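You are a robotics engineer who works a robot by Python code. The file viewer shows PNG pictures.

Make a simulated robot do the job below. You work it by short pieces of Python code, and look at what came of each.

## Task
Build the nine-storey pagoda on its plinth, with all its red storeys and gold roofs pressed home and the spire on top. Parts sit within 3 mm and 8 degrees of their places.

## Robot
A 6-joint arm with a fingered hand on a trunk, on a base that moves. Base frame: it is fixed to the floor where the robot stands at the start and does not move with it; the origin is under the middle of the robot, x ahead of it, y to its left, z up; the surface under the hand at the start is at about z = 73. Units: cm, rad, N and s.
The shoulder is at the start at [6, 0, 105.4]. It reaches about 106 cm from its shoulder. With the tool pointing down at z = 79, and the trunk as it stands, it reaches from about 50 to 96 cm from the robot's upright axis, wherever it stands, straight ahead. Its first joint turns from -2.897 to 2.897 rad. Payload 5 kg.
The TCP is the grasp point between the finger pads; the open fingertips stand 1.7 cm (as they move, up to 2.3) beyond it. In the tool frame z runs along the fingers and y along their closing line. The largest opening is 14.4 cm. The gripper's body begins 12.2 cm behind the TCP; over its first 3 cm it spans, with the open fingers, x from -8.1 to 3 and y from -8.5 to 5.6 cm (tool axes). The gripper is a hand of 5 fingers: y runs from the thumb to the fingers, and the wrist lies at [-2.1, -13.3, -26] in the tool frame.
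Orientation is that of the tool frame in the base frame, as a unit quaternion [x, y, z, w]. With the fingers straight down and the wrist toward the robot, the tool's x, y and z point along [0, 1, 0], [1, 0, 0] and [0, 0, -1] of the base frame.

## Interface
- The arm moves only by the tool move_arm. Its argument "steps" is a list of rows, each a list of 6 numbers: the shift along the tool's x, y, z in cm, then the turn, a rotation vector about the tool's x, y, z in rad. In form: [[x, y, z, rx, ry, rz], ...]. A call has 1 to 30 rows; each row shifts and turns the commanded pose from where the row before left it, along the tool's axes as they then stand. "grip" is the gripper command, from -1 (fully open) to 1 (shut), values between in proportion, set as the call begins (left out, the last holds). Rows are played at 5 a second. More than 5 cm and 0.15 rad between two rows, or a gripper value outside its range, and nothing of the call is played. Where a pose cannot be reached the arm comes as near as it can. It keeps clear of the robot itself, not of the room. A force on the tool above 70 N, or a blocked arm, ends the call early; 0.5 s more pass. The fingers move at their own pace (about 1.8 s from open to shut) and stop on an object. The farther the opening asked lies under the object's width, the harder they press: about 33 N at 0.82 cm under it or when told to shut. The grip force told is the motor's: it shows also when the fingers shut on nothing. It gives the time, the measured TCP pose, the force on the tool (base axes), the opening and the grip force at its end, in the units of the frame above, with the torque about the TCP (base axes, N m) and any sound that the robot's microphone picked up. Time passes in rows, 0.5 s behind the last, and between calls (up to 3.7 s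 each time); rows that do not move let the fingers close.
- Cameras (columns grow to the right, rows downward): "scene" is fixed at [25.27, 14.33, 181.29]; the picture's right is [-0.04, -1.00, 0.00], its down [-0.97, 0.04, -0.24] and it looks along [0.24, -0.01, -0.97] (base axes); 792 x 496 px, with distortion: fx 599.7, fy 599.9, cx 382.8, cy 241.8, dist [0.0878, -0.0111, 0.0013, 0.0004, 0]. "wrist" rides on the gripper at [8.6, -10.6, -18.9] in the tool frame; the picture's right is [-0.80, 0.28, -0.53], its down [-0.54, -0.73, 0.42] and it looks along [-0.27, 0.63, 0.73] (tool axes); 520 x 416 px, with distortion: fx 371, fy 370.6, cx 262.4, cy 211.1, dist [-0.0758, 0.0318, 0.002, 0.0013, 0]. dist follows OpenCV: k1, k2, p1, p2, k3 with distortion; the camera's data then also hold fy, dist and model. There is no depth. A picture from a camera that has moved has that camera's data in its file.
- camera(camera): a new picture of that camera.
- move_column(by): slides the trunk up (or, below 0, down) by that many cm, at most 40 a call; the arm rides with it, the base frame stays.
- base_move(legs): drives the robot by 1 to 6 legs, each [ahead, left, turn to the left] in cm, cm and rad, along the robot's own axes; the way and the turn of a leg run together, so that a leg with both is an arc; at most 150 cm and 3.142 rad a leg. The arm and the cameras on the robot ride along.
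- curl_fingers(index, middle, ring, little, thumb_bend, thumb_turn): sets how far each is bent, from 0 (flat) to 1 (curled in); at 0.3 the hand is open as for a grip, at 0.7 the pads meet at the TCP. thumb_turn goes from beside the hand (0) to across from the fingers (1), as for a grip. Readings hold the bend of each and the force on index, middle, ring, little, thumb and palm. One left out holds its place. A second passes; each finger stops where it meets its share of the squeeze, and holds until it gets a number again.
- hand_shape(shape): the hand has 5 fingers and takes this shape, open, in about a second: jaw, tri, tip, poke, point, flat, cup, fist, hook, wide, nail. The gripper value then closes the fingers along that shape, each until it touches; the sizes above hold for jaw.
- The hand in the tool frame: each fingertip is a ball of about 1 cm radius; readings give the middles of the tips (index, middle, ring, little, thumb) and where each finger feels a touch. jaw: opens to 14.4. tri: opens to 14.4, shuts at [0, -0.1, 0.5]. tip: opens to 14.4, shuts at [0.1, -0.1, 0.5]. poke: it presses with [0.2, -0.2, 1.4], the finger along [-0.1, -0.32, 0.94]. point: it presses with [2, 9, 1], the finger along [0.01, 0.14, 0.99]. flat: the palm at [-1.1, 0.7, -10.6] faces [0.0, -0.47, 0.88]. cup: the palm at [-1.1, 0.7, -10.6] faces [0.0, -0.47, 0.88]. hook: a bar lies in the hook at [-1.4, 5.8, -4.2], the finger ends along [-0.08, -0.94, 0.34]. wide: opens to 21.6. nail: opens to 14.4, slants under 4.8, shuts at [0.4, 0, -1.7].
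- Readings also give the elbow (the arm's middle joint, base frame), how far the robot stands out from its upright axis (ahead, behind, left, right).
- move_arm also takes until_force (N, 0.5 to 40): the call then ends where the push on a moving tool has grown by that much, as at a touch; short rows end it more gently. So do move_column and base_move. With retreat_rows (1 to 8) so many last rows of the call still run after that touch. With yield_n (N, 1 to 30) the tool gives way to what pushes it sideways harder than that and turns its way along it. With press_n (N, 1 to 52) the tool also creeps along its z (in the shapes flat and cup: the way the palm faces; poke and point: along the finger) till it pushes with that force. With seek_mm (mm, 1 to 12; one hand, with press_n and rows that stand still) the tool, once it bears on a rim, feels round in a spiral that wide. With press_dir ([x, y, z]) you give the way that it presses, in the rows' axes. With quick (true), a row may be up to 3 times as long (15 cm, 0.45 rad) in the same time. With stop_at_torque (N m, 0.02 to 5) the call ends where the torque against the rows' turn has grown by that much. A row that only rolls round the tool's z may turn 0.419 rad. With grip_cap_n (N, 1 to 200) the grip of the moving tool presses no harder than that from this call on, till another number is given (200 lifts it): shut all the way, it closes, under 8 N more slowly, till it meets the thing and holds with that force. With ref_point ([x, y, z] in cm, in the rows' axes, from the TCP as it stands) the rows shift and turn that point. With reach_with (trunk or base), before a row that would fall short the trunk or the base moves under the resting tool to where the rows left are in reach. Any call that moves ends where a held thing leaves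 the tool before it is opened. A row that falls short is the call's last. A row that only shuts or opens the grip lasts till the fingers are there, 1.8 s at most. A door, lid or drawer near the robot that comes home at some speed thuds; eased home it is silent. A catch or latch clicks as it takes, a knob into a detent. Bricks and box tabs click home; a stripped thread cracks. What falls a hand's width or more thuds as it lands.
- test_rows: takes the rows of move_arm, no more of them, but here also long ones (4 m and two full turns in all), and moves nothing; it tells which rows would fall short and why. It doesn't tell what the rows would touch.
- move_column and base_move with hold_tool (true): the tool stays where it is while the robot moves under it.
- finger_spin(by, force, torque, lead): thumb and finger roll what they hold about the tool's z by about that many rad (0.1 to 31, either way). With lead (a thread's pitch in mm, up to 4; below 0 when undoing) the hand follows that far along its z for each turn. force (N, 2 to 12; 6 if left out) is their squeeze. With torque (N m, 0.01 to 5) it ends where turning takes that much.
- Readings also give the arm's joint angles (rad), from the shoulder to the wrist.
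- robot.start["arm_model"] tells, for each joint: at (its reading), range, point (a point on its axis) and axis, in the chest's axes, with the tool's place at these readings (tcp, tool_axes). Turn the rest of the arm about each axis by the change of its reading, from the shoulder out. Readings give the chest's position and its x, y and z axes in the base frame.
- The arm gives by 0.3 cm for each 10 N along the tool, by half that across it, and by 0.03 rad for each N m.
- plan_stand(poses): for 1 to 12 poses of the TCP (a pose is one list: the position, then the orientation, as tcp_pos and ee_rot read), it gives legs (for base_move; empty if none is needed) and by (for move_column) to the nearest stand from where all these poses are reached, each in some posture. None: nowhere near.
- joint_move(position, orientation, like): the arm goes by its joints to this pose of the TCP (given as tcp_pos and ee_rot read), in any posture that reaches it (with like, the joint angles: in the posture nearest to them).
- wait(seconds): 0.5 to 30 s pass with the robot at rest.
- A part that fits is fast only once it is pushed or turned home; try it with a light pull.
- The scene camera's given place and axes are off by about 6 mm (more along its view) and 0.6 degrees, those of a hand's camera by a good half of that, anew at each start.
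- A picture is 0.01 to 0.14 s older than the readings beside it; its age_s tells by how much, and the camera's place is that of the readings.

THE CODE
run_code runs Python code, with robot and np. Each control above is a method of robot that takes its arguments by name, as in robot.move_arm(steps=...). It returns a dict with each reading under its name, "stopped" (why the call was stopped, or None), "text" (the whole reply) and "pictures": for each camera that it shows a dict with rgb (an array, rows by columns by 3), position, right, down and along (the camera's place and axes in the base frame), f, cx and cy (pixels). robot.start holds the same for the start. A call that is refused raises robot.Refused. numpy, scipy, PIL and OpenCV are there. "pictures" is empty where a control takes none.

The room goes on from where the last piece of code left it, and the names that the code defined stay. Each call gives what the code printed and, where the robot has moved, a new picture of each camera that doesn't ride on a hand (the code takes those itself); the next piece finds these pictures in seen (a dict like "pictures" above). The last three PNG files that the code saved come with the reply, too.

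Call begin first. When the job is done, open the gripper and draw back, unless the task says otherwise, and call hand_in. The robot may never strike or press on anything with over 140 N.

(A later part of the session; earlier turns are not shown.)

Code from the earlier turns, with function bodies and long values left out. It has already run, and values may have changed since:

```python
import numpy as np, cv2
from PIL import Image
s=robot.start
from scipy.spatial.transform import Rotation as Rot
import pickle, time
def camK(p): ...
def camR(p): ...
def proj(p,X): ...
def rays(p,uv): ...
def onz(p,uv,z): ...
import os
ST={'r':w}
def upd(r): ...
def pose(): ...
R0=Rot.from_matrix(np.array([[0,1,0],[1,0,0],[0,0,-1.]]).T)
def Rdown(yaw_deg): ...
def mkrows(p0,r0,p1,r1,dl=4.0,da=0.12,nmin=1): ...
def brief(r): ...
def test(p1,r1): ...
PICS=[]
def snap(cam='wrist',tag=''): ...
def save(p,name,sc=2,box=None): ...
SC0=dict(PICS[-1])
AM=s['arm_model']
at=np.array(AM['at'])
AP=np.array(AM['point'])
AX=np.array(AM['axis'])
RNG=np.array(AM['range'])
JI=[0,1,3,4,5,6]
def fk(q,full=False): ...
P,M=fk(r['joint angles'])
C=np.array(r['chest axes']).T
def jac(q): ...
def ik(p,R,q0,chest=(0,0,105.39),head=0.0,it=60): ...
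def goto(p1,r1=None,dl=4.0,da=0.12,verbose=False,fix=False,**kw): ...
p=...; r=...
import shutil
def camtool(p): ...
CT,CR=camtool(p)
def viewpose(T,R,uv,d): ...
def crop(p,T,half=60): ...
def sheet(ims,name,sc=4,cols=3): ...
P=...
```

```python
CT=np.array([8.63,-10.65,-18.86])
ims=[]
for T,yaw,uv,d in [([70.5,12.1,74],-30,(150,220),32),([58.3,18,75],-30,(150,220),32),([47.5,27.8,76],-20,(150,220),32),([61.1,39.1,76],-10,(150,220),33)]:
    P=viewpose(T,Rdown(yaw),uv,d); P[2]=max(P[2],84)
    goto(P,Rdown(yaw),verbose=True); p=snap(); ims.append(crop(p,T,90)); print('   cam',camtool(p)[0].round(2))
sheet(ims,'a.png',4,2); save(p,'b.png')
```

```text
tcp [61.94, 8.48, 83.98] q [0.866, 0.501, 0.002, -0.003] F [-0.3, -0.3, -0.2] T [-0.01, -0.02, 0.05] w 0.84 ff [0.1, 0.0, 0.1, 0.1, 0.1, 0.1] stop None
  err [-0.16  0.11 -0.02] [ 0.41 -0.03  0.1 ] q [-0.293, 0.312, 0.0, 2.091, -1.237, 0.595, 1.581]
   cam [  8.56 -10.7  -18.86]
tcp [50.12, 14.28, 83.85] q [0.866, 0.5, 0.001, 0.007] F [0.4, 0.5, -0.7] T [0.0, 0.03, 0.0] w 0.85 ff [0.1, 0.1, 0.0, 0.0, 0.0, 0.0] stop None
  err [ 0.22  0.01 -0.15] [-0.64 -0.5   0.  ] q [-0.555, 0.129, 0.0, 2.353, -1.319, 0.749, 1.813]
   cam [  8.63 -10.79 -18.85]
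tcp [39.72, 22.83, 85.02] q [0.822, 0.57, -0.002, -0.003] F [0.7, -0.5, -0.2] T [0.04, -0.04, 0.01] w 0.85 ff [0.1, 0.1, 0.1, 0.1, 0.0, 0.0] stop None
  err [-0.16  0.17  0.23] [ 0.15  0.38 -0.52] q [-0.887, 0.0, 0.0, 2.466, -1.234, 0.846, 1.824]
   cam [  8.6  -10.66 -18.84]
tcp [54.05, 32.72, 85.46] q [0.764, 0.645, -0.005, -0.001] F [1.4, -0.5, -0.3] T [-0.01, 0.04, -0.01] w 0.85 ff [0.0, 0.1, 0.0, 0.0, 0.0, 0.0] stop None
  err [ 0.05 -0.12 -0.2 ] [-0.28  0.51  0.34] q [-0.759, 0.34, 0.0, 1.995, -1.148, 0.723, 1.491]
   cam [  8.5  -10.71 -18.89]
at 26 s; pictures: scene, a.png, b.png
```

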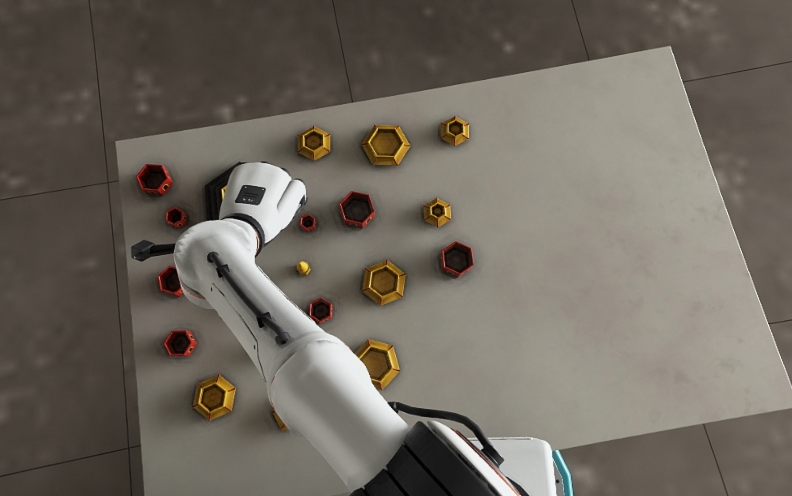

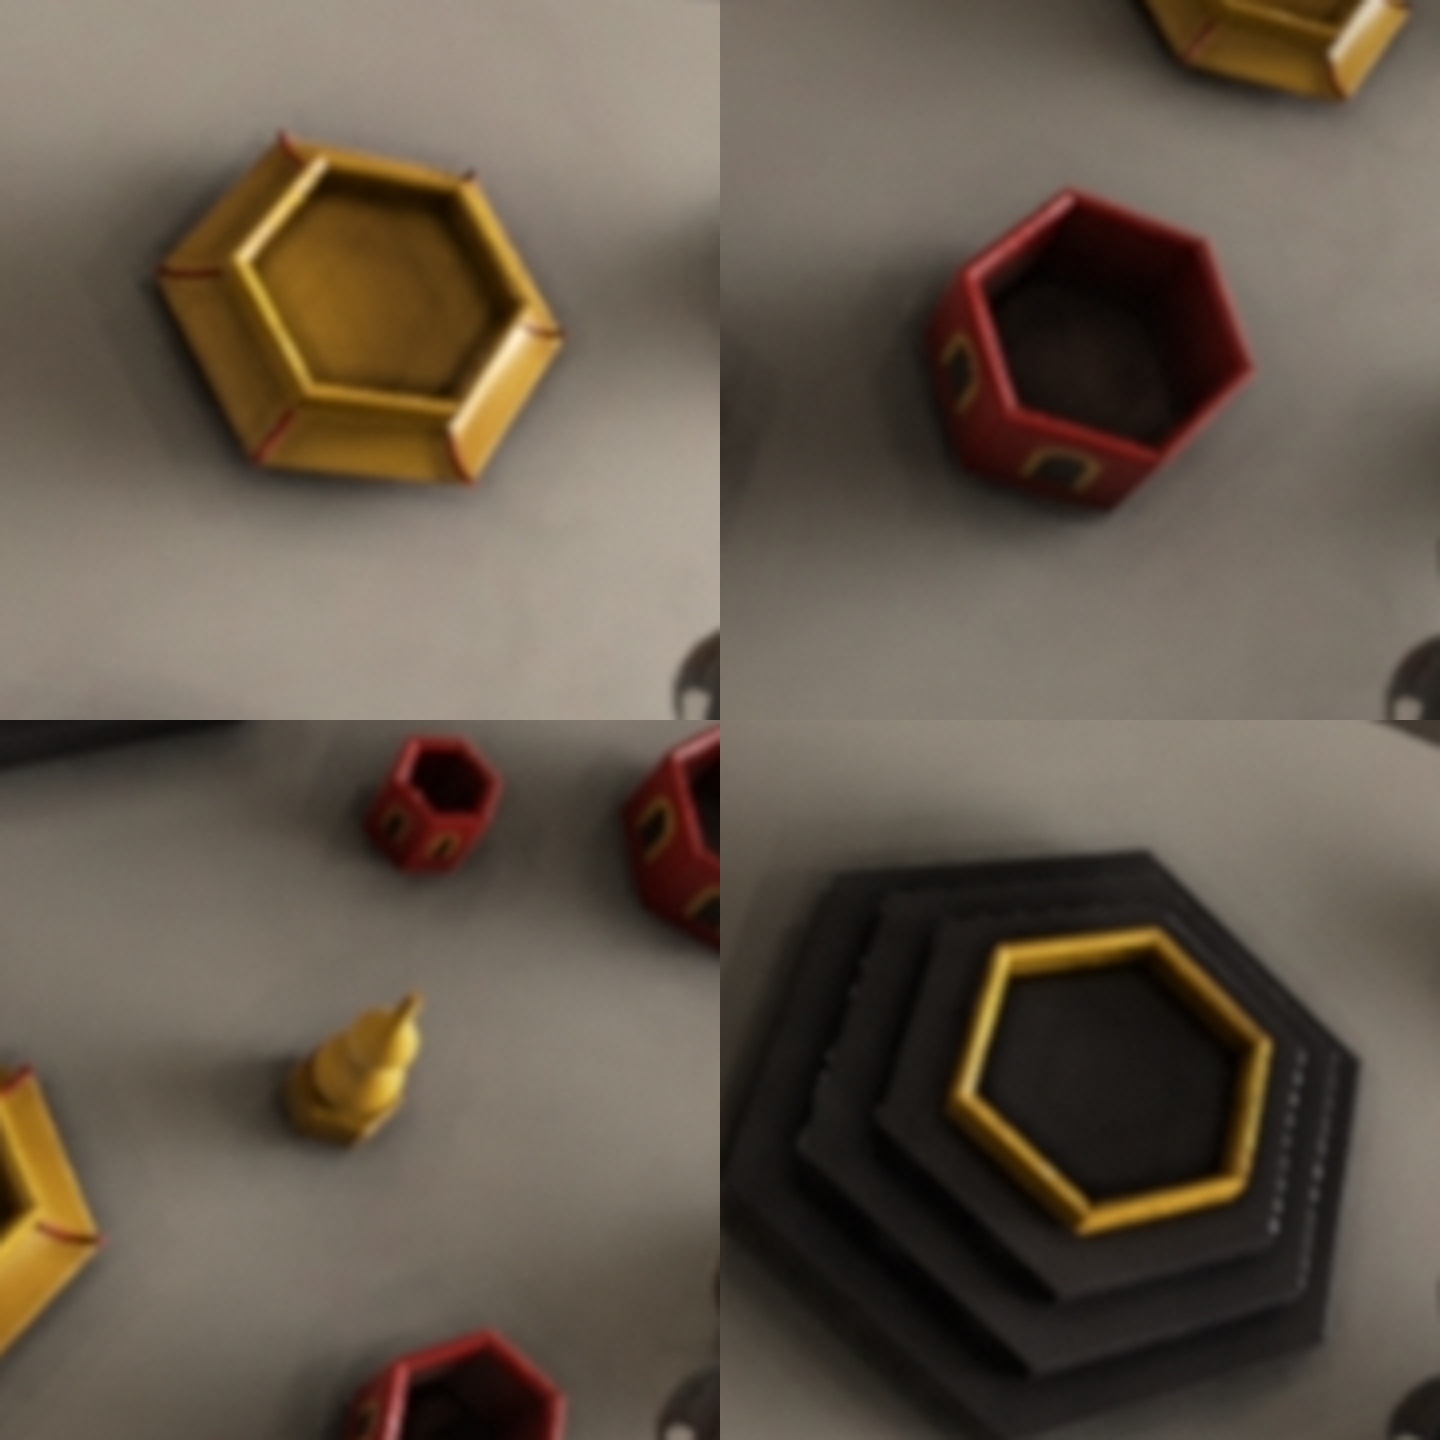

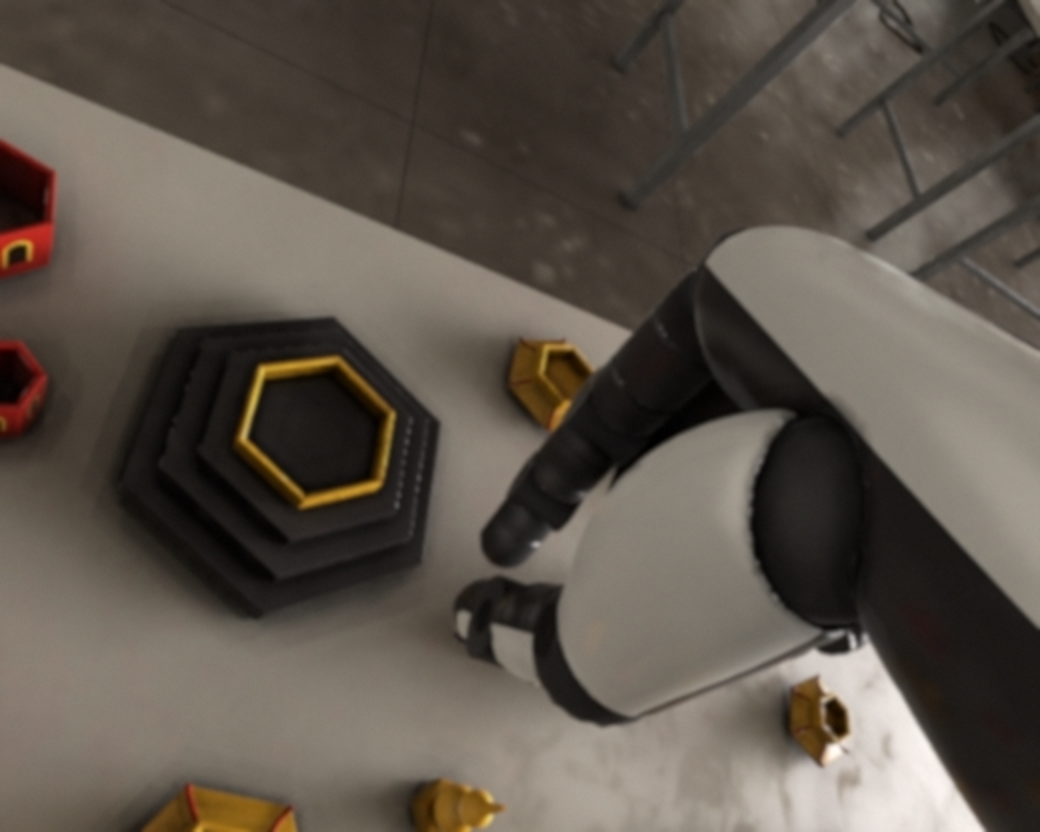

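```python
def fkbase(r):
    P,M=fk(r['joint angles']); C=np.array(r['chest axes']).T
    return C@P+r['chest position'],Rot.from_matrix(C@M)
def gray(p): return cv2.cvtColor(p['rgb'],cv2.COLOR_RGB2GRAY).astype(np.float32)
ref=PICS[-1]
def shift(p,ref,box=(100,160,220,270)):
    a=gray(ref)[box[1]:box[3],box[0]:box[2]];b=gray(p)[box[1]:box[3],box[0]:box[2]]
    W=np.eye(2,3,dtype=np.float32)
    _,W=cv2.findTransformECC(a,b,W,cv2.MOTION_TRANSLATION,(3,100,1e-6),None,1); return W[:,2]
T=[61.1,39.1,77]
for k in range(8):
    d=np.zeros(6); d[k%3]=(2 if k%2 else -2) if k%3<2 else -2
    upd(robot.move_arm(steps=[d.tolist()])); r=upd(robot.move_arm(steps=[(-d).tolist()]))
    if k>=4: r=upd(robot.wait(seconds=1))
    p=snap(); P,R=pose(); Pf,Rf=fkbase(r)
    print('tcp',P,np.degrees((R*Rdown(-10).inv()).as_rotvec()).round(2),'fk',Pf.round(2),np.degrees((Rf*Rdown(-10).inv()).as_rotvec()).round(2),'cam',p['position'],np.degrees(Rot.from_matrix(camR(p).T@camR(ref)).as_rotvec()).round(2),'pred',(proj(p,T)-proj(ref,T))[0].round(2),'img',shift(p,ref).round(2))
```

```text
tcp [53.95 32.92 85.52] [-0.15  0.18  0.43] fk [53.97 32.92 85.57] [-0.11  0.11  0.38] cam [ 44.86  43.24 104.31] [ 0.3  -0.44  0.05] pred [4.46 2.04] img [1.31 1.11]
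tcp [53.98 32.85 85.62] [0.   0.   0.34] fk [53.97 32.91 85.72] [ 0.07 -0.17  0.46] cam [ 44.8   43.09 104.37] [ 0.28 -0.79  0.02] pred [1.59 3.03] img [-0.25  2.13]
tcp [53.97 32.92 85.58] [0.01 0.16 0.34] fk [53.93 32.84 85.7 ] [0.01 0.11 0.49] cam [ 44.92  43.01 104.54] [ 0.32 -0.41 -0.01] pred [0.86 2.4 ] img [-0.51  1.6 ]
tcp [53.97 32.81 85.61] [0.09 0.07 0.51] fk [53.97 32.86 85.7 ] [ 0.16 -0.03  0.49] cam [ 44.89  43.05 104.52] [ 0.54 -0.52  0.1 ] pred [2.67 3.48] img [0.52 1.88]
tcp [54.04 32.99 85.64] [0.09 0.07 0.34] fk [54.02 32.86 85.58] [0.01 0.04 0.38] cam [ 45.08  43.04 104.44] [ 0.36 -0.49 -0.02] pred [0.87 4.1 ] img [0.76 1.67]
tcp [54.02 32.85 85.64] [-0.07  0.09  0.43] fk [54.01 32.84 85.67] [-0.03  0.05  0.37] cam [ 44.92  43.2  104.58] [ 0.33 -0.46  0.06] pred [2.91 3.98] img [0.47 2.05]
tcp [54.06 32.87 85.42] [0.01 0.16 0.51] fk [53.95 32.81 85.57] [0.02 0.07 0.38] cam [ 44.86  43.05 104.38] [ 0.3  -0.45  0.04] pred [1.99 1.45] img [0.43 0.85]
tcp [54.01 32.81 85.58] [0.09 0.07 0.43] fk [54.06 32.92 85.64] [0.01 0.04 0.48] cam [ 44.99  43.08 104.42] [ 0.28 -0.45 -0.06] pred [1.35 2.86] img [0.21 2.37]
at 40 s; pictures: scene
```

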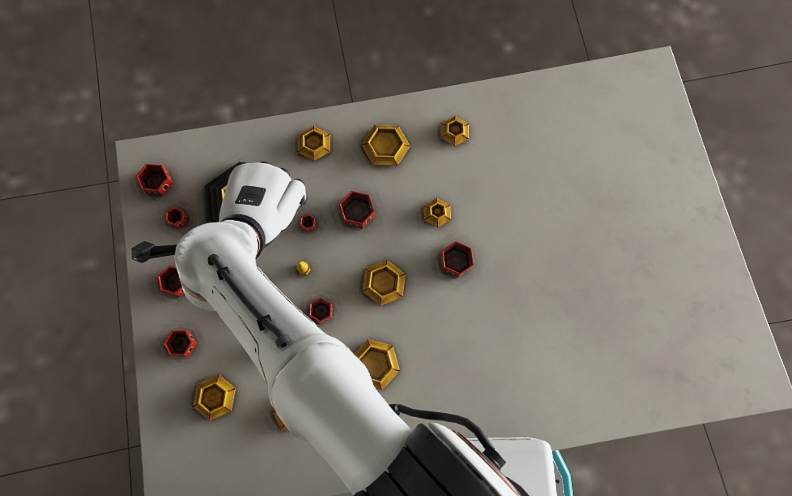

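```python
CMD={'p':np.array([54.0,32.87,85.6]),'r':Rot.from_rotvec(np.radians([0.03,0.06,0.42]))*Rdown(-10)}
def meas(r=None):
    r=r or ST['r']
    P1=np.array(r['tcp_pos']);R1=Rot.from_quat(r['ee_rot']);P2,R2=fkbase(r)
    P2=P2-np.array([0,0,0.06])
    return (P1+P2)/2, Rot.from_quat([R1.as_quat(),R2.as_quat()]).mean()
def resync():
    CMD['p'],CMD['r']=meas()
def goto(p1,r1=None,dl=4.0,da=0.12,verbose=False,nmin=1,**kw):
    p0,r0=CMD['p'],CMD['r']; p1=np.array(p1,float)
    if r1 is None: r1=r0
    rows=mkrows(p0,r0,p1,r1,dl,da,nmin)
    for i in range(0,len(rows),30):
        r=upd(robot.move_arm(steps=rows[i:i+30],**kw))
        if r['stopped']: break
    P,R=meas()
    if r['stopped']:
        if 'until_force' not in kw: print('STOPPED',r['text'])
        resync()
    elif np.linalg.norm(P-p1)>0.6 or (R*r1.inv()).magnitude()>0.04:
        print('SHORT',r['text']); resync()
    else: CMD['p'],CMD['r']=p1,r1
    if verbose:
        brief(r); print('  err',(P-p1).round(2),np.degrees((R*r1.inv()).as_rotvec()).round(2),'q',r['joint angles'])
    return r
def test(p1,r1):
    return robot.test_rows(steps=mkrows(CMD['p'],CMD['r'],p1,r1,dl=10,da=0.3))['text']
HP=np.array([[0,0,0.5,1.5],[0,-5,-5,3],[0,-6,-11,3.5],[0,5,-6,2.5],[-7,4,-7,2.5],[-7,-3,-13,3],[-2.1,-13.3,-26,6],[-2,-9,-20,5.5],[8.6,-10.6,-18.9,3.5]])
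def lowest(P,R): return (P+R.apply(HP[:,:3]))[:,2]-HP[:,3]
rng=np.random.default_rng(0)
def search(T,n=4000,zmin=80.5,dr=(27,32)):
    q0=ST['r']['joint angles'];c=[]
    for k in range(n):
        R=Rot.from_euler('z',rng.uniform(-70,70),degrees=True)*R0*Rot.from_rotvec(np.radians([rng.uniform(-70,10),rng.uniform(-70,30),0]))
        uv=(rng.uniform(80,280),rng.uniform(70,220)); d=rng.uniform(*dr)
        if uv[0]>180 and uv[1]>140: continue
        P=viewpose(T,R,uv,d)
        if lowest(P,R).min()<zmin: continue
        cz=(P+R.apply(CT))[2]; c.append((np.degrees(np.arcsin((cz-T[2])/d)),P,R,uv,d))
    c.sort(key=lambda x:x[0]);out=[]
    for e,P,R,uv,d in c[:150]:
        q,er,sv=ik(P,R,q0)
        if er<1e-3 and np.hypot(*P[:2])>45 and 0.4<q[5]<2.3: out.append((e,P,R,uv,d,q))
        if len(out)>=5: break
    return out
o=search([71.6,25.6,74.5],20000)
for e,P,R,uv,d,q in o: print(round(e,1),P.round(1),R.as_matrix()[:,2].round(2),np.round(uv),round(d),q.round(2),lowest(P,R).round(0))
```

```text
17.5 [61.5 24.3 85.6] [ 0.46 -0.72 -0.52] [ 93. 217.] 32 [-0.89  0.77  0.    1.88 -2.18  1.64  1.37] [84. 83. 85. 89. 94. 93. 88. 87. 81.]
17.7 [55.8 27.4 83.3] [-0.14 -0.79 -0.59] [106. 104.] 31 [-0.91  1.11  0.    1.15 -1.89  2.28  0.78] [81. 81. 84. 86. 91. 91. 88. 87. 81.]
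18.2 [60.8 19.7 83.5] [ 0.39 -0.75 -0.53] [165. 134.] 31 [-0.8   0.65  0.    2.02 -2.1   1.34  1.21] [82. 82. 85. 85. 91. 93. 91. 89. 81.]
18.4 [60.7 24.5 84.6] [-0.03 -0.9  -0.43] [163. 123.] 30 [-0.85  0.98  0.    1.36 -1.79  1.83  0.56] [83. 83. 85. 85. 92. 93. 90. 89. 81.]
18.6 [62.5 27.3 87.6] [ 0.16 -0.91 -0.39] [ 94. 179.] 32 [-0.9   0.95  0.    1.41 -1.97  1.84  0.66] [86. 85. 87. 89. 95. 95. 90. 89. 81.]
at 40 s; pictures: none, as the robot has not moved
```

```python
e,P,R,uv,d,q=o[2]
P=P+[0,0,0.7]
goto([56,28,98],Rdown(-20),verbose=True)
print(test(P+[0,0,14],R)[:300])
goto(P+[0,0,14],R,verbose=True); p=snap()
goto(P+[0,0,6],R,verbose=True); p=snap()
goto(P,R,verbose=True); p=snap(); save(p,'a.png',3)
```

```text
tcp [55.92, 27.98, 97.98] q [0.82, 0.573, 0.001, 0.0] F [-0.6, -0.4, -0.9] T [-0.01, -0.02, 0.03] w 0.85 ff [0.0, 0.0, 0.0, 0.0, 0.1, 0.1] stop None
  err [-0.1   0.   -0.04] [-0.02 -0.04 -0.04] q [-0.695, 0.159, 0.0, 1.895, -1.018, 1.026, 1.197]
every row is in reach
fingertips at the last pose, as now bent (base frame): [[62.2, 19.8, 98.0], [57.7, 23.9, 102.6], [56.9, 23.3, 105.1], [56.4, 23.1, 106.8], [59.6, 18.9, 97.7]]
tcp [60.66, 19.65, 98.21] q [0.535, 0.691, -0.207, 0.439] F [0.0, 0.1, -0.7] T [-0.03, 0.0, 0.0] w 0.85 ff [0.1, 0.1, 0.0, 0.1, 0.1, 0.0] stop None
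  err [-0.06 -0.04  0.07] [-0.08  0.03 -0.23] q [-0.801, 0.321, 0.0, 2.035, -1.939, 1.312, 0.876]
tcp [60.59, 19.74, 90.42] q [0.536, 0.689, -0.208, 0.441] F [0.4, 0.3, 0.3] T [-0.04, -0.02, -0.02] w 0.85 ff [0.1, 0.1, 0.1, 0.1, 0.1, 0.0] stop None
  err [-0.11  0.    0.21] [-0.26 -0.16 -0.38] q [-0.803, 0.485, 0.0, 2.047, -2.03, 1.328, 1.066]
tcp [60.63, 19.63, 84.41] q [0.536, 0.69, -0.209, 0.439] F [0.4, -0.7, 0.1] T [0.0, -0.04, 0.03] w 0.85 ff [0.0, 0.0, 0.0, 0.0, 0.0, 0.0] stop None
  err [-0.17 -0.12  0.17] [-0.21  0.04 -0.45] q [-0.803, 0.623, 0.0, 2.03, -2.089, 1.344, 1.192]
at 45 s; pictures: scene, a.png
```

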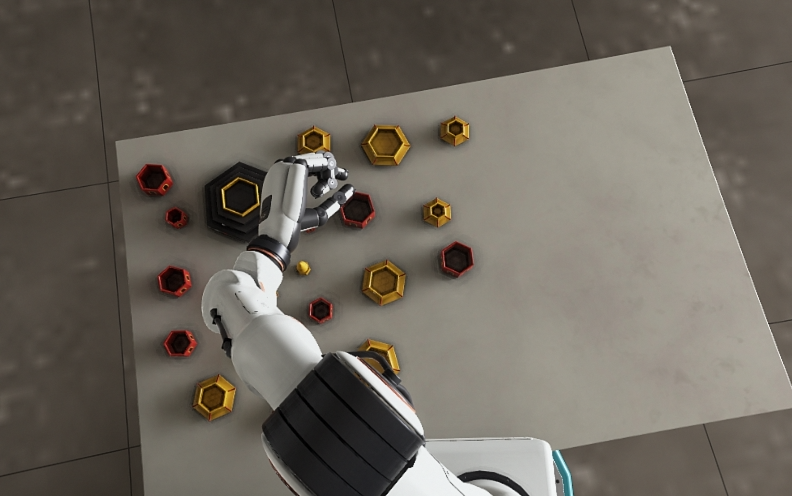

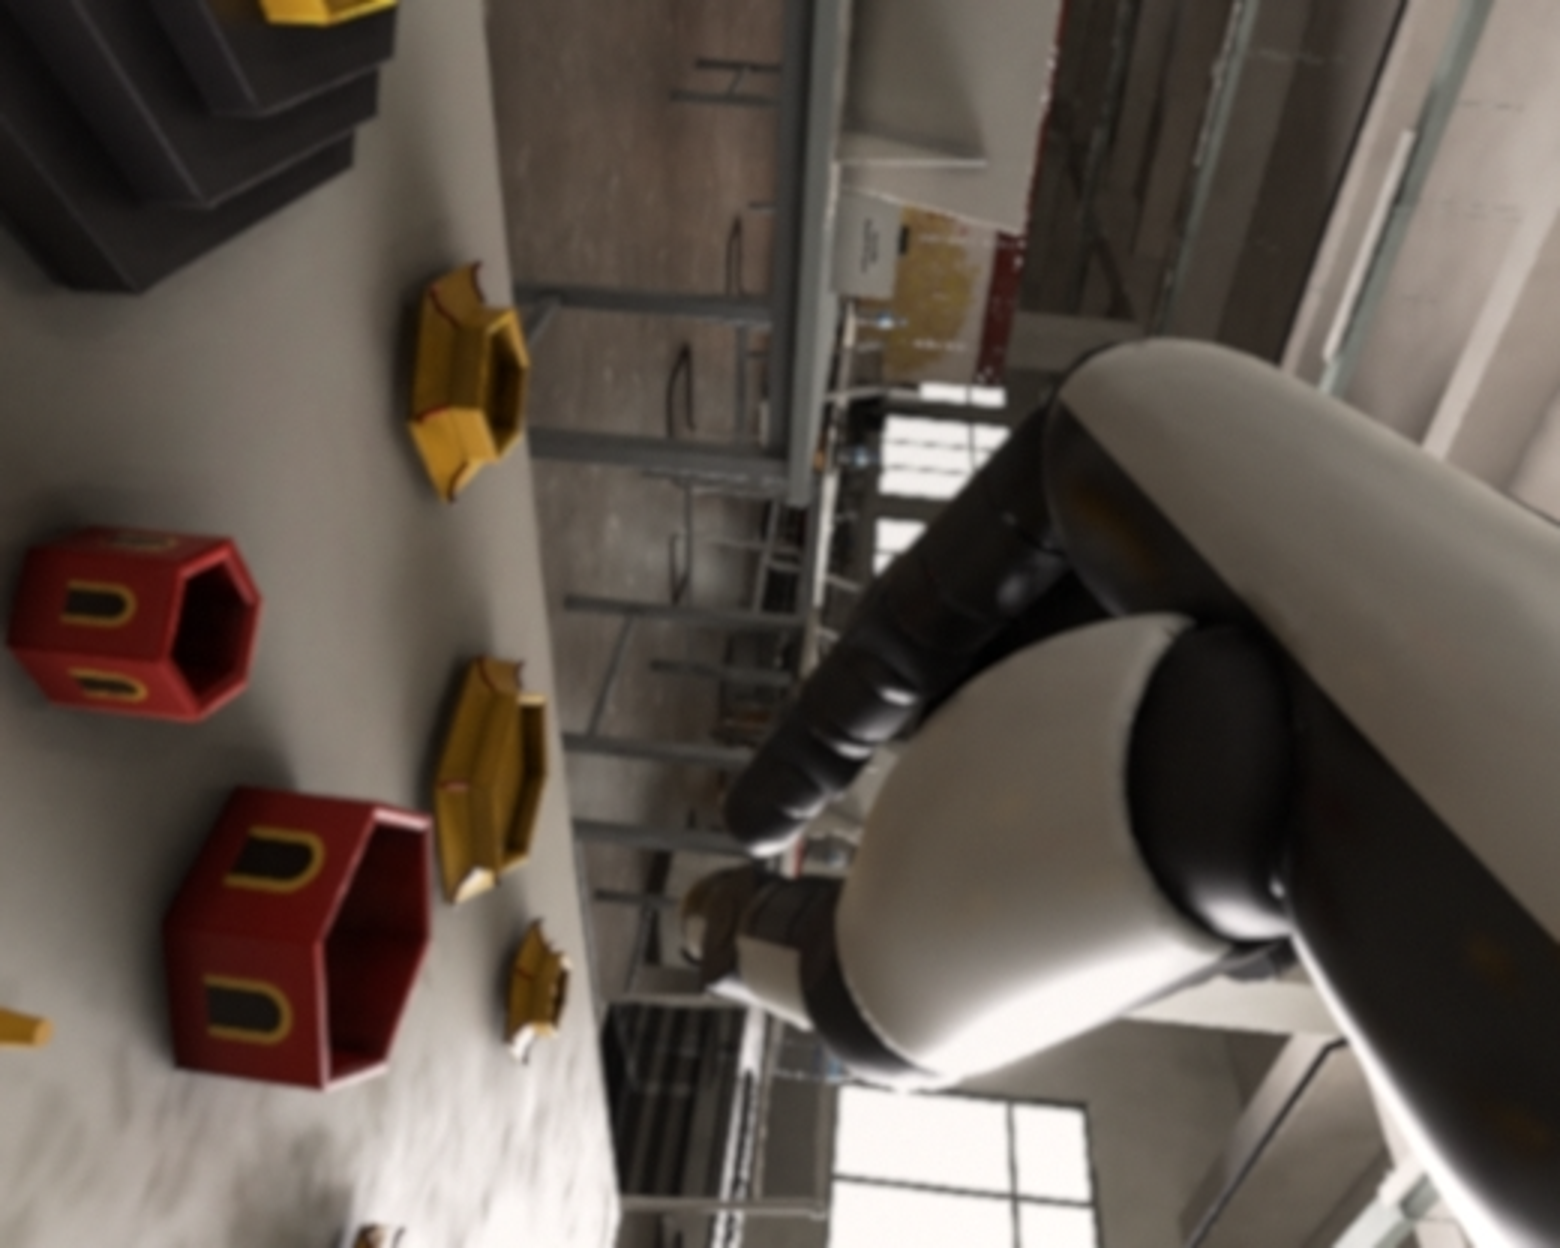

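```python
acc=[snap()['rgb'].astype(float) for i in range(5)]; del PICS[-5:]
p['rgb']=np.mean(acc+[p['rgb']],0).round().astype(np.uint8)
im=np.rot90(p['rgb'][70:370,110:210]).copy()
im=(255*(im/255.)**0.7).astype(np.uint8)
sheet([im[:,:130],im[:,135:265]],'a.png',11,1)
print(p['position'])
```

```text
[43.15 35.12 85.08]
at 45 s; pictures: none, as the robot has not moved
```

View /workdir/runs/start0/a.png

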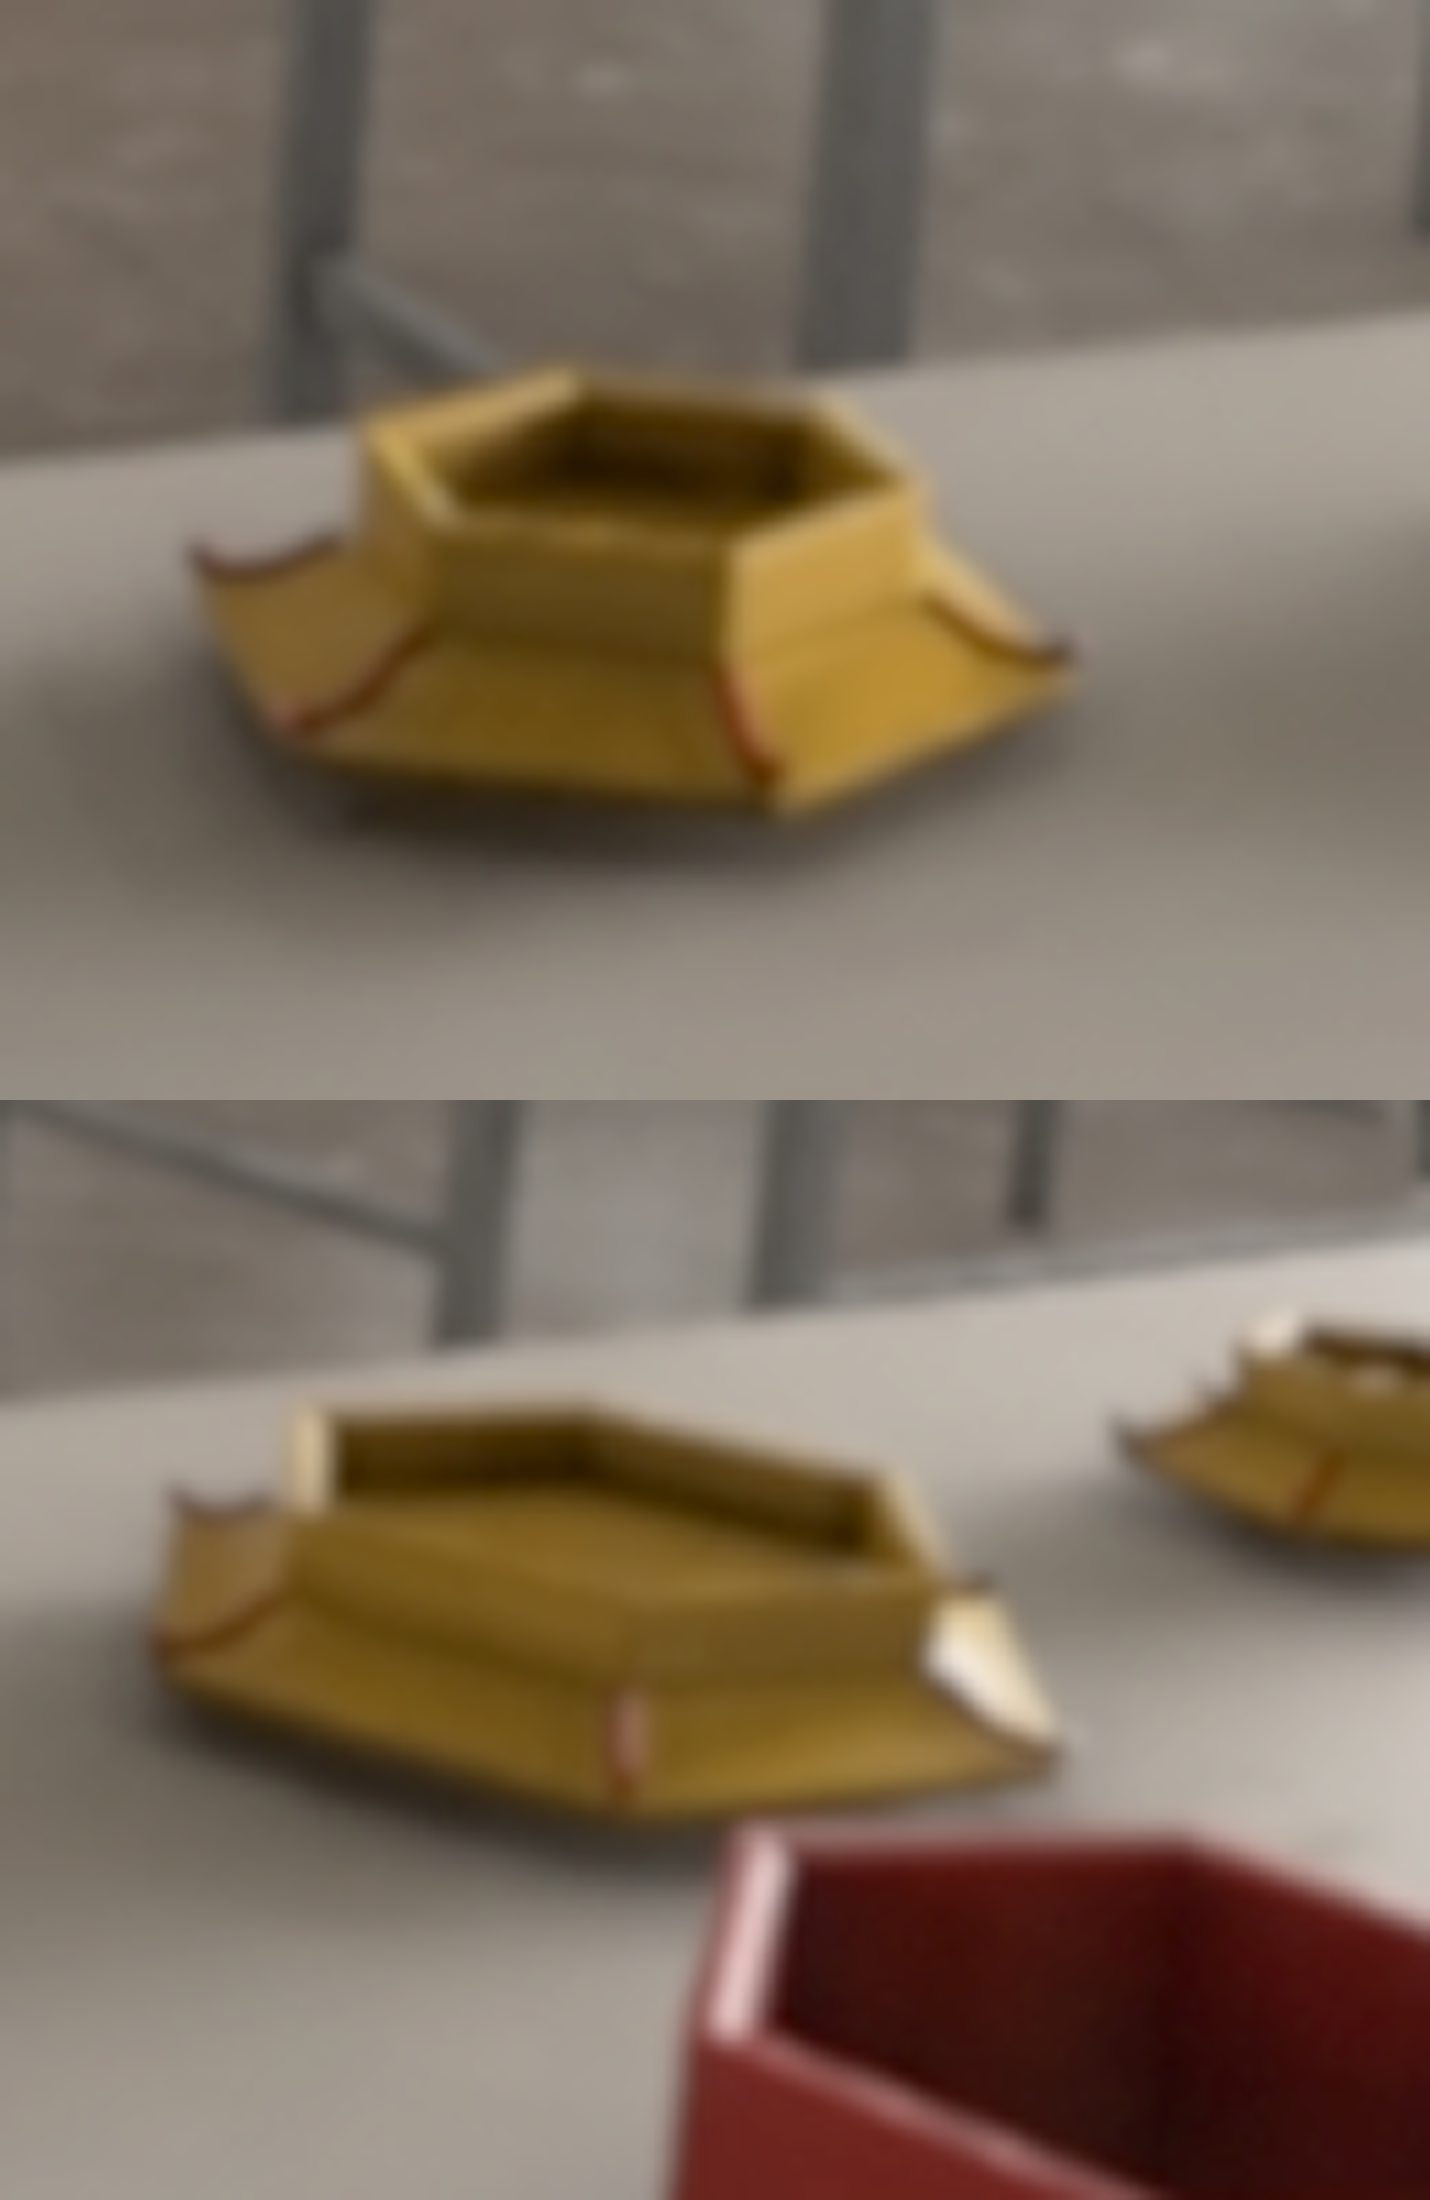

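```python
src=r'''
ANG=np.radians(30+60*np.arange(7))   # vertices; face k normal at 60*(k+1) deg, so a flat faces local +x
VDIR=np.stack([np.cos(ANG),np.sin(ANG),0*ANG],1)/np.cos(np.pi/6)
def ring(a,z): return VDIR*a+[0,0,z]
def profile(kind,sh):
    # z=0 is the TOP rim. returns outer (bottom->top, then flat rim inward), inner (floor->opening); flag = real edge
    if kind=='s':
        a,h=sh['a'],sh['h']
        outer=[(a,-h,1),(a,-h+0.5,0),(a,-0.55,0),(a,0,1),(a-sh['t'],0,1)]
        inner=[(a-sh['t'],-h+0.2,0),(a-sh['t'],-0.7,0),(a-sh['t'],0,1)]
    elif kind=='r':
        a=sh['a'];ae=a+sh['e']
        outer=[(ae,-sh['he'],1),(a+sh['e']*0.55,-sh['he']*0.67-sh['hc']*0.33,0),(a,-sh['hc'],1),(a,0,1),(a-sh['t'],0,1)]
        inner=[(a-sh['t'],-sh['d'],0),(a-sh['t'],0,1)]
    elif kind=='p':
        a=sh['a']
        outer=[(sh['a1'],-sh['h'],0),(sh['a1'],-sh['h1'],1),(sh['a2'],-sh['h1'],0),(sh['a2'],-sh['h2'],1),(sh['a3'],-sh['h2'],0),(sh['a3'],-sh['hc'],1),(a,-sh['hc'],1),(a,0,1),(a-sh['t'],0,1)]
        inner=[(a-sh['t'],-sh['hc'],0),(a-sh['t'],0,1)]
    return outer,inner
NSEG=2
def faces(prof):
    Q=[]
    for (a0,z0,_),(a1,z1,_) in zip(prof[:-1],prof[1:]):
        A=ring(a0,z0);B=ring(a1,z1)
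        for j in range(NSEG):
            f0,f1=j/NSEG,(j+1)/NSEG
            Q.append(np.stack([A[:6]*(1-f0)+A[1:]*f0,A[:6]*(1-f1)+A[1:]*f1,B[:6]*(1-f1)+B[1:]*f1,B[:6]*(1-f0)+B[1:]*f0],1))
    return np.concatenate(Q)
SS=5
class View:
    def __init__(s,p,pos=None,R=None):
        s.p=p; s.pos=np.array(p['position'],float) if pos is None else pos; s.R=camR(p) if R is None else R
        s.img=p['rgb'].astype(np.float32); s.sig=SIG[p.get('cam','scene')]; s.mask=None
    def proj(s,X):
        p=s.p;c=(np.atleast_2d(X)-s.pos)@s.R.T
        x=c[...,0]/c[...,2];y=c[...,1]/c[...,2]; k1,k2,p1,p2,k3=p['dist']; r2=x*x+y*y
        rad=1+k1*r2+k2*r2**2
        return np.stack([p['f']*(x*rad+2*p1*x*y+p2*(r2+2*x*x))+p['cx'],p['fy']*(y*rad+p1*(r2+2*y*y)+2*p2*x*y)+p['cy']],-1)
    def onz(s,uv,z):
        d=rays(s.p,uv)@camR(s.p).T@s.R; return s.pos+d*((z-s.pos[2])/d[:,2])[:,None]
SIG={'wrist':1.15,'scene':0.65}
def area2(U): return (U[:,:,0]*np.roll(U[:,:,1],-1,1)-U[:,:,1]*np.roll(U[:,:,0],-1,1)).sum(1)
def labels(v,kind,sh,P,Rm,box,bg):
    outer,inner=profile(kind,sh)
    def pix(X): return ((v.proj(X@Rm.T+P)-box[:2]+0.5)*SS-0.5)
    def ip(U): return np.round(U*16).astype(np.int32)
    L=bg.copy(); U=pix(faces(outer)); ar=area2(U); n=17; I=ip(U)
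    for k in range(len(U)):
        if ar[k]<0: cv2.fillConvexPoly(L,I[k],n+k,8,4)
    n+=len(U)
    Li=np.full_like(L,n); n+=1; U=pix(faces(inner)); ar=area2(U); I=ip(U)
    for k in range(len(U)):
        if ar[k]>0: cv2.fillConvexPoly(Li,I[k],n+k,8,4)
    n+=len(U)
    M=np.zeros_like(L); cv2.fillConvexPoly(M,ip(pix(ring(*inner[-1][:2])[:6])),1,8,4)
    np.copyto(L,Li,where=M>0)
    return L,n
def edgepts(v,kind,sh,P,Rm,step=0.03):
    outer,inner=profile(kind,sh); X=[]
    for a,z,f in outer:
        if f:
            A=ring(a,z); t=np.linspace(0,1,int(a*1.15/step))[:,None,None]; X.append((A[:6]*(1-t)+A[1:]*t).reshape(-1,3))
    for (a0,z0,_),(a1,z1,_) in zip(outer[:-1],outer[1:]):
        if abs(a0-a1)<1e-6 and kind!='p':
            t=np.linspace(0,1,int(abs(z1-z0)/step)+2)[:,None,None]; X.append((ring(a0,z0)[:6]*(1-t)+ring(a1,z1)[:6]*t).reshape(-1,3))
    X=np.concatenate(X); c=Rm.T@(v.pos-P)
    # hide points behind the body
    zs=np.array([o[1] for o in outer[:-1]])+np.arange(len(outer)-1)*1e-5; aa=np.array([o[0] for o in outer[:-1]])
    N=np.stack([np.cos(ANG[:3]+np.pi/6),np.sin(ANG[:3]+np.pi/6)],1); d=c-X; d/=np.linalg.norm(d,axis=1,keepdims=True); hid=np.zeros(len(X),bool)
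    for t in (0.15,0.3,0.6,1,1.5,2.2,3):
        Y=X+d*t; hid|=(Y[:,2]<-0.01)&(Y[:,2]>zs[0])&(np.abs(Y[:,:2]@N.T).max(1)<np.interp(Y[:,2],zs,aa)-0.02)
    return X[~hid]
def linearize(v,kind,sh,P,R,keys=(),blur=0.0,jac=True,zmin=None,extra=None,dbg=False):
    Rm=R.as_matrix(); X=edgepts(v,kind,sh,P,Rm)
    if zmin is not None: X=X[X[:,2]>=zmin]
    if ((P-v.pos)@v.R[2])<5: return None
    E=v.proj(X@Rm.T+P); sig=np.hypot(v.sig,blur); rad=1.0+1.5*sig; m=int(rad+3*sig+2)
    Hh,Ww=v.img.shape[:2]
    box=np.array([max(0,int(E[:,0].min())-m),max(0,int(E[:,1].min())-m),min(Ww,int(E[:,0].max())+m+1),min(Hh,int(E[:,1].max())+m+1)])
    w,h=box[2]-box[0],box[3]-box[1]
    if w<15 or h<15: return None
    em=np.ones((h,w),np.uint8); e=np.round(E-box[:2]).astype(int); ok=(e[:,0]>=0)&(e[:,0]<w)&(e[:,1]>=0)&(e[:,1]<h); em[e[ok,1],e[ok,0]]=0
    mk=cv2.distanceTransform(em,cv2.DIST_L2,5)<=rad
    full=mk.sum()
    if v.mask is not None: mk&=v.mask[box[1]:box[3],box[0]:box[2]]
    if extra is not None: mk&=extra[box[1]:box[3],box[0]:box[2]]
    b=np.ones((Hh,Ww),bool); b[:4]=b[-4:]=False; b[:,:4]=b[:,-4:]=False; mk&=b[box[1]:box[3],box[0]:box[2]]
    if mk.sum()<60: return None
    img=v.img if blur==0 else cv2.GaussianBlur(v.img,(0,0),blur)
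    Y=img[box[1]:box[3],box[0]:box[2]][mk].astype(float)
    c=v.proj(P)[0]-box[:2]; yy,xx=np.mgrid[:h,:w]
    bg=(1+((np.arctan2(yy-c[1],xx-c[0])+np.pi)/(2*np.pi)*16).astype(int)%16).astype(np.uint8); bg=np.repeat(np.repeat(bg,SS,0),SS,1)
    L,n=labels(v,kind,sh,P,Rm,box,bg)
    idx=np.repeat(np.repeat(np.arange(h*w).reshape(h,w),SS,0),SS,1)
    cov=np.bincount((idx*n+L).ravel(),minlength=h*w*n).reshape(h,w,n).astype(np.float32)/SS**2
    A=np.concatenate([cv2.GaussianBlur(np.ascontiguousarray(cov[:,:,i:i+64]),(0,0),sig).reshape(h,w,-1)[mk] for i in range(0,n,64)],1).astype(float)
    # colour prior: local mean of the picture under each label
    mu=(A.T@Y+1e-3*Y.mean(0))/(A.sum(0)[:,None]+1e-3); lam=0.03
    wt=np.ones(len(Y))
    for it in range(3):
        G=np.linalg.inv((A*wt[:,None]).T@A+lam*np.eye(n)); col=mu+G@((A*wt[:,None]).T@(Y-A@mu)); res=Y-A@col
        e2=(res**2).mean(1); wt=1/(1+e2/(7.0**2))
    out={'cost':np.log1p(e2/49).mean(),'n':len(Y),'frac':mk.sum()/max(full,1)*ok.mean(),'rms':np.sqrt(np.median(e2))}
    lut=np.zeros((256,1,3),np.uint8); lut[:n,0]=np.clip(col*0.6+50,0,255)
    def ren(sh_,P_,Rm_):
        L_,_=labels(v,kind,sh_,P_,Rm_,box,bg)
        C=cv2.LUT(cv2.merge([L_,L_,L_]),lut).astype(np.float32)
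        return cv2.GaussianBlur(cv2.resize(C,(w,h),interpolation=cv2.INTER_AREA),(0,0),sig)/0.6
    if dbg: out['ren']=(ren(sh,P,Rm)-50/0.6)*mk[:,:,None]; out['box']=box
    if jac:
        dist=np.linalg.norm(P-v.pos); st=0.4*max(1,sig)*dist/v.p['f']; J=[]
        for i in range(3):
            d=np.eye(3)[i]*st; J.append((ren(sh,P+d,Rm)-ren(sh,P-d,Rm))[mk]/(2*st))
        for i in range(3):
            sa=st/(sh['a']*1.2); D=Rot.from_rotvec(np.eye(3)[i]*sa).as_matrix(); J.append((ren(sh,P,D@Rm)-ren(sh,P,D.T@Rm))[mk]/(2*sa))
        for k in keys:
            s1=dict(sh);s2=dict(sh);s1[k]+=st;s2[k]-=st; J.append((ren(s1,P,Rm)-ren(s2,P,Rm))[mk]/(2*st))
        J=np.stack(J,2).astype(float); Jf=J.reshape(len(Y),-1)
        Jf=Jf-A@(G@((A*wt[:,None]).T@Jf)); J=Jf.reshape(len(Y),3,-1)
        sc=1/(5.0**2*3*8*sig**2)
        out['H']=np.einsum('n,nci,ncj->ij',wt,J,J)*sc; out['g']=np.einsum('n,nci,nc->i',wt,J,res)*sc
    return out
def overlay(v,items,T=None,half=60,sc=6,gamma=0.75):
    c=v.proj(items[0][2] if T is None else T)[0].round().astype(int)
    im=np.pad(v.p['rgb'],((300,300),(300,300),(0,0)))[c[1]+300-half:c[1]+300+half,c[0]+300-half:c[0]+300+half]
    im=cv2.resize((255*(im/255.)**gamma).astype(np.uint8),None,fx=sc,fy=sc,interpolation=cv2.INTER_CUBIC)
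    for n,(kind,sh,P,R) in enumerate(items):
        Rm=R.as_matrix(); E=(v.proj(edgepts(v,kind,sh,P,Rm,0.1)@Rm.T+P)-c+half+0.5)*sc-0.5
        for e in E: cv2.circle(im,tuple(np.round(e).astype(int).tolist()),1,[(0,255,255),(0,255,0),(255,0,255)][n%3],-1)
    return im
def Rz(d): return Rot.from_euler('z',d,degrees=True)
'''
open('fit.py','w').write(src); exec(src)
# initial guesses from the scene picture by colour silhouettes
vs=View(SC0)
hsv=cv2.cvtColor(SC0['rgb'],cv2.COLOR_RGB2HSV)
PARTS={}
verts={'plinth':[(515,308),(531,467)],'rA':[(814,124),(815,204)],'rB':[(1037,177),(1172,177)],'rC':[(1380,86),(1381,143)],'rD':[(1308,418),(1310,467)],
'rE':[(1104,666),(1088,787)],'rF':[(522,784),(643,778)],'rG':[(1040,987),(1079,1120)],'rH':[(423,1132),(402,1242)],'rI':[(680,1246),(772,1244)],
'sA':[(105,303),(232,312)],'sB':[(259,427),(256,500)],'sC':[(794,453),(787,521)],'sD':[(968,365),(1003,494)],'sE':[(1384,564),(1396,695)],'sF':[(238,663),(259,771)],'sG':[(842,788),(838,890)],'sH':[(216,973),(328,967)],'sI':[(612,997),(701,988)]}
for k,vv in verts.items():
    kind=k[0]; z={'p':77.8,'r':75.3,'s':77.0}[kind]
    X=onz(SC0,(np.array(vv)+.5)/4-.5+[110,100],z); d=X[1]-X[0]
    a=np.linalg.norm(d)/2*np.cos(np.pi/6); yaw=(np.degrees(np.arctan2(d[1],d[0]))-30+30)%60-30
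    sh={'s':dict(a=a,h=4.0,t=0.3),'r':dict(a=a,e=1.1,he=1.7,hc=0.85,t=0.3,d=0.8),'p':dict(a=a,t=0.35,hc=0.8,a3=4.3,h2=2.1,a2=5.4,h1=3.4,a1=6.6,h=4.8)}[kind]
    PARTS[k]=dict(kind=kind,sh=sh,P=X.mean(0),R=Rz(yaw)); print(k,X.mean(0).round(1),round(a,2),round(yaw))
def item(k): o=PARTS[k]; return (o['kind'],o['sh'],o['P'],o['R'])
t=time.time(); o=linearize(vs,*item('rB'),keys=('a',)); print(time.time()-t,o['cost'],np.sqrt(np.diag(np.linalg.inv(o['H']))))
sheet([overlay(View(PICS[i]),[item(k)],half=80,sc=4) for i,k in [(0,'rB'),(1,'sD'),(3,'plinth'),(-1,'rA'),(-1,'sD'),(-1,'sC')]],'a.png',1,3)
```

```text
plinth [60.5 38.7 77.8] 3.29 -24
rA [71.9 25.7 75.3] 1.76 30
rB [70.7 12.  75.3] 2.77 -2
rC [73.4 -1.3 75.3] 1.26 27
rD [57.3  3.1 75.3] 1.02 29
rE [44.4 13.4 75.3] 2.4 20
rF [42.9 36.3 75.3] 2.3 0
rG [30.2 15.6 75.3] 2.53 -15
rH [25.9 43.1 75.3] 1.94 21
rI [22.9 29.9 75.3] 1.67 -1
sA [65.1 54.8 77. ] 2.46 -6
sB [57.6 50.5 77. ] 1.48 -30
sC [55.6 26.8 77. ] 1.38 24
sD [58.  17.9 77. ] 2.75 -17
sE [48.   0.2 77. ] 2.59 -29
sF [46.  50.4 77. ] 2.15 -17
sG [39.6 24.8 77. ] 1.92 27
sH [35.1 48.9 77. ] 2.02 0
sI [33.4 32.6 77. ] 1.64 3
0.12108159065246582 1.218471326560135 [0.04620916 0.01534341 0.1103798  0.01263574 0.01038072 0.0055786
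 0.01198519]
at 45 s; pictures: a.png
```

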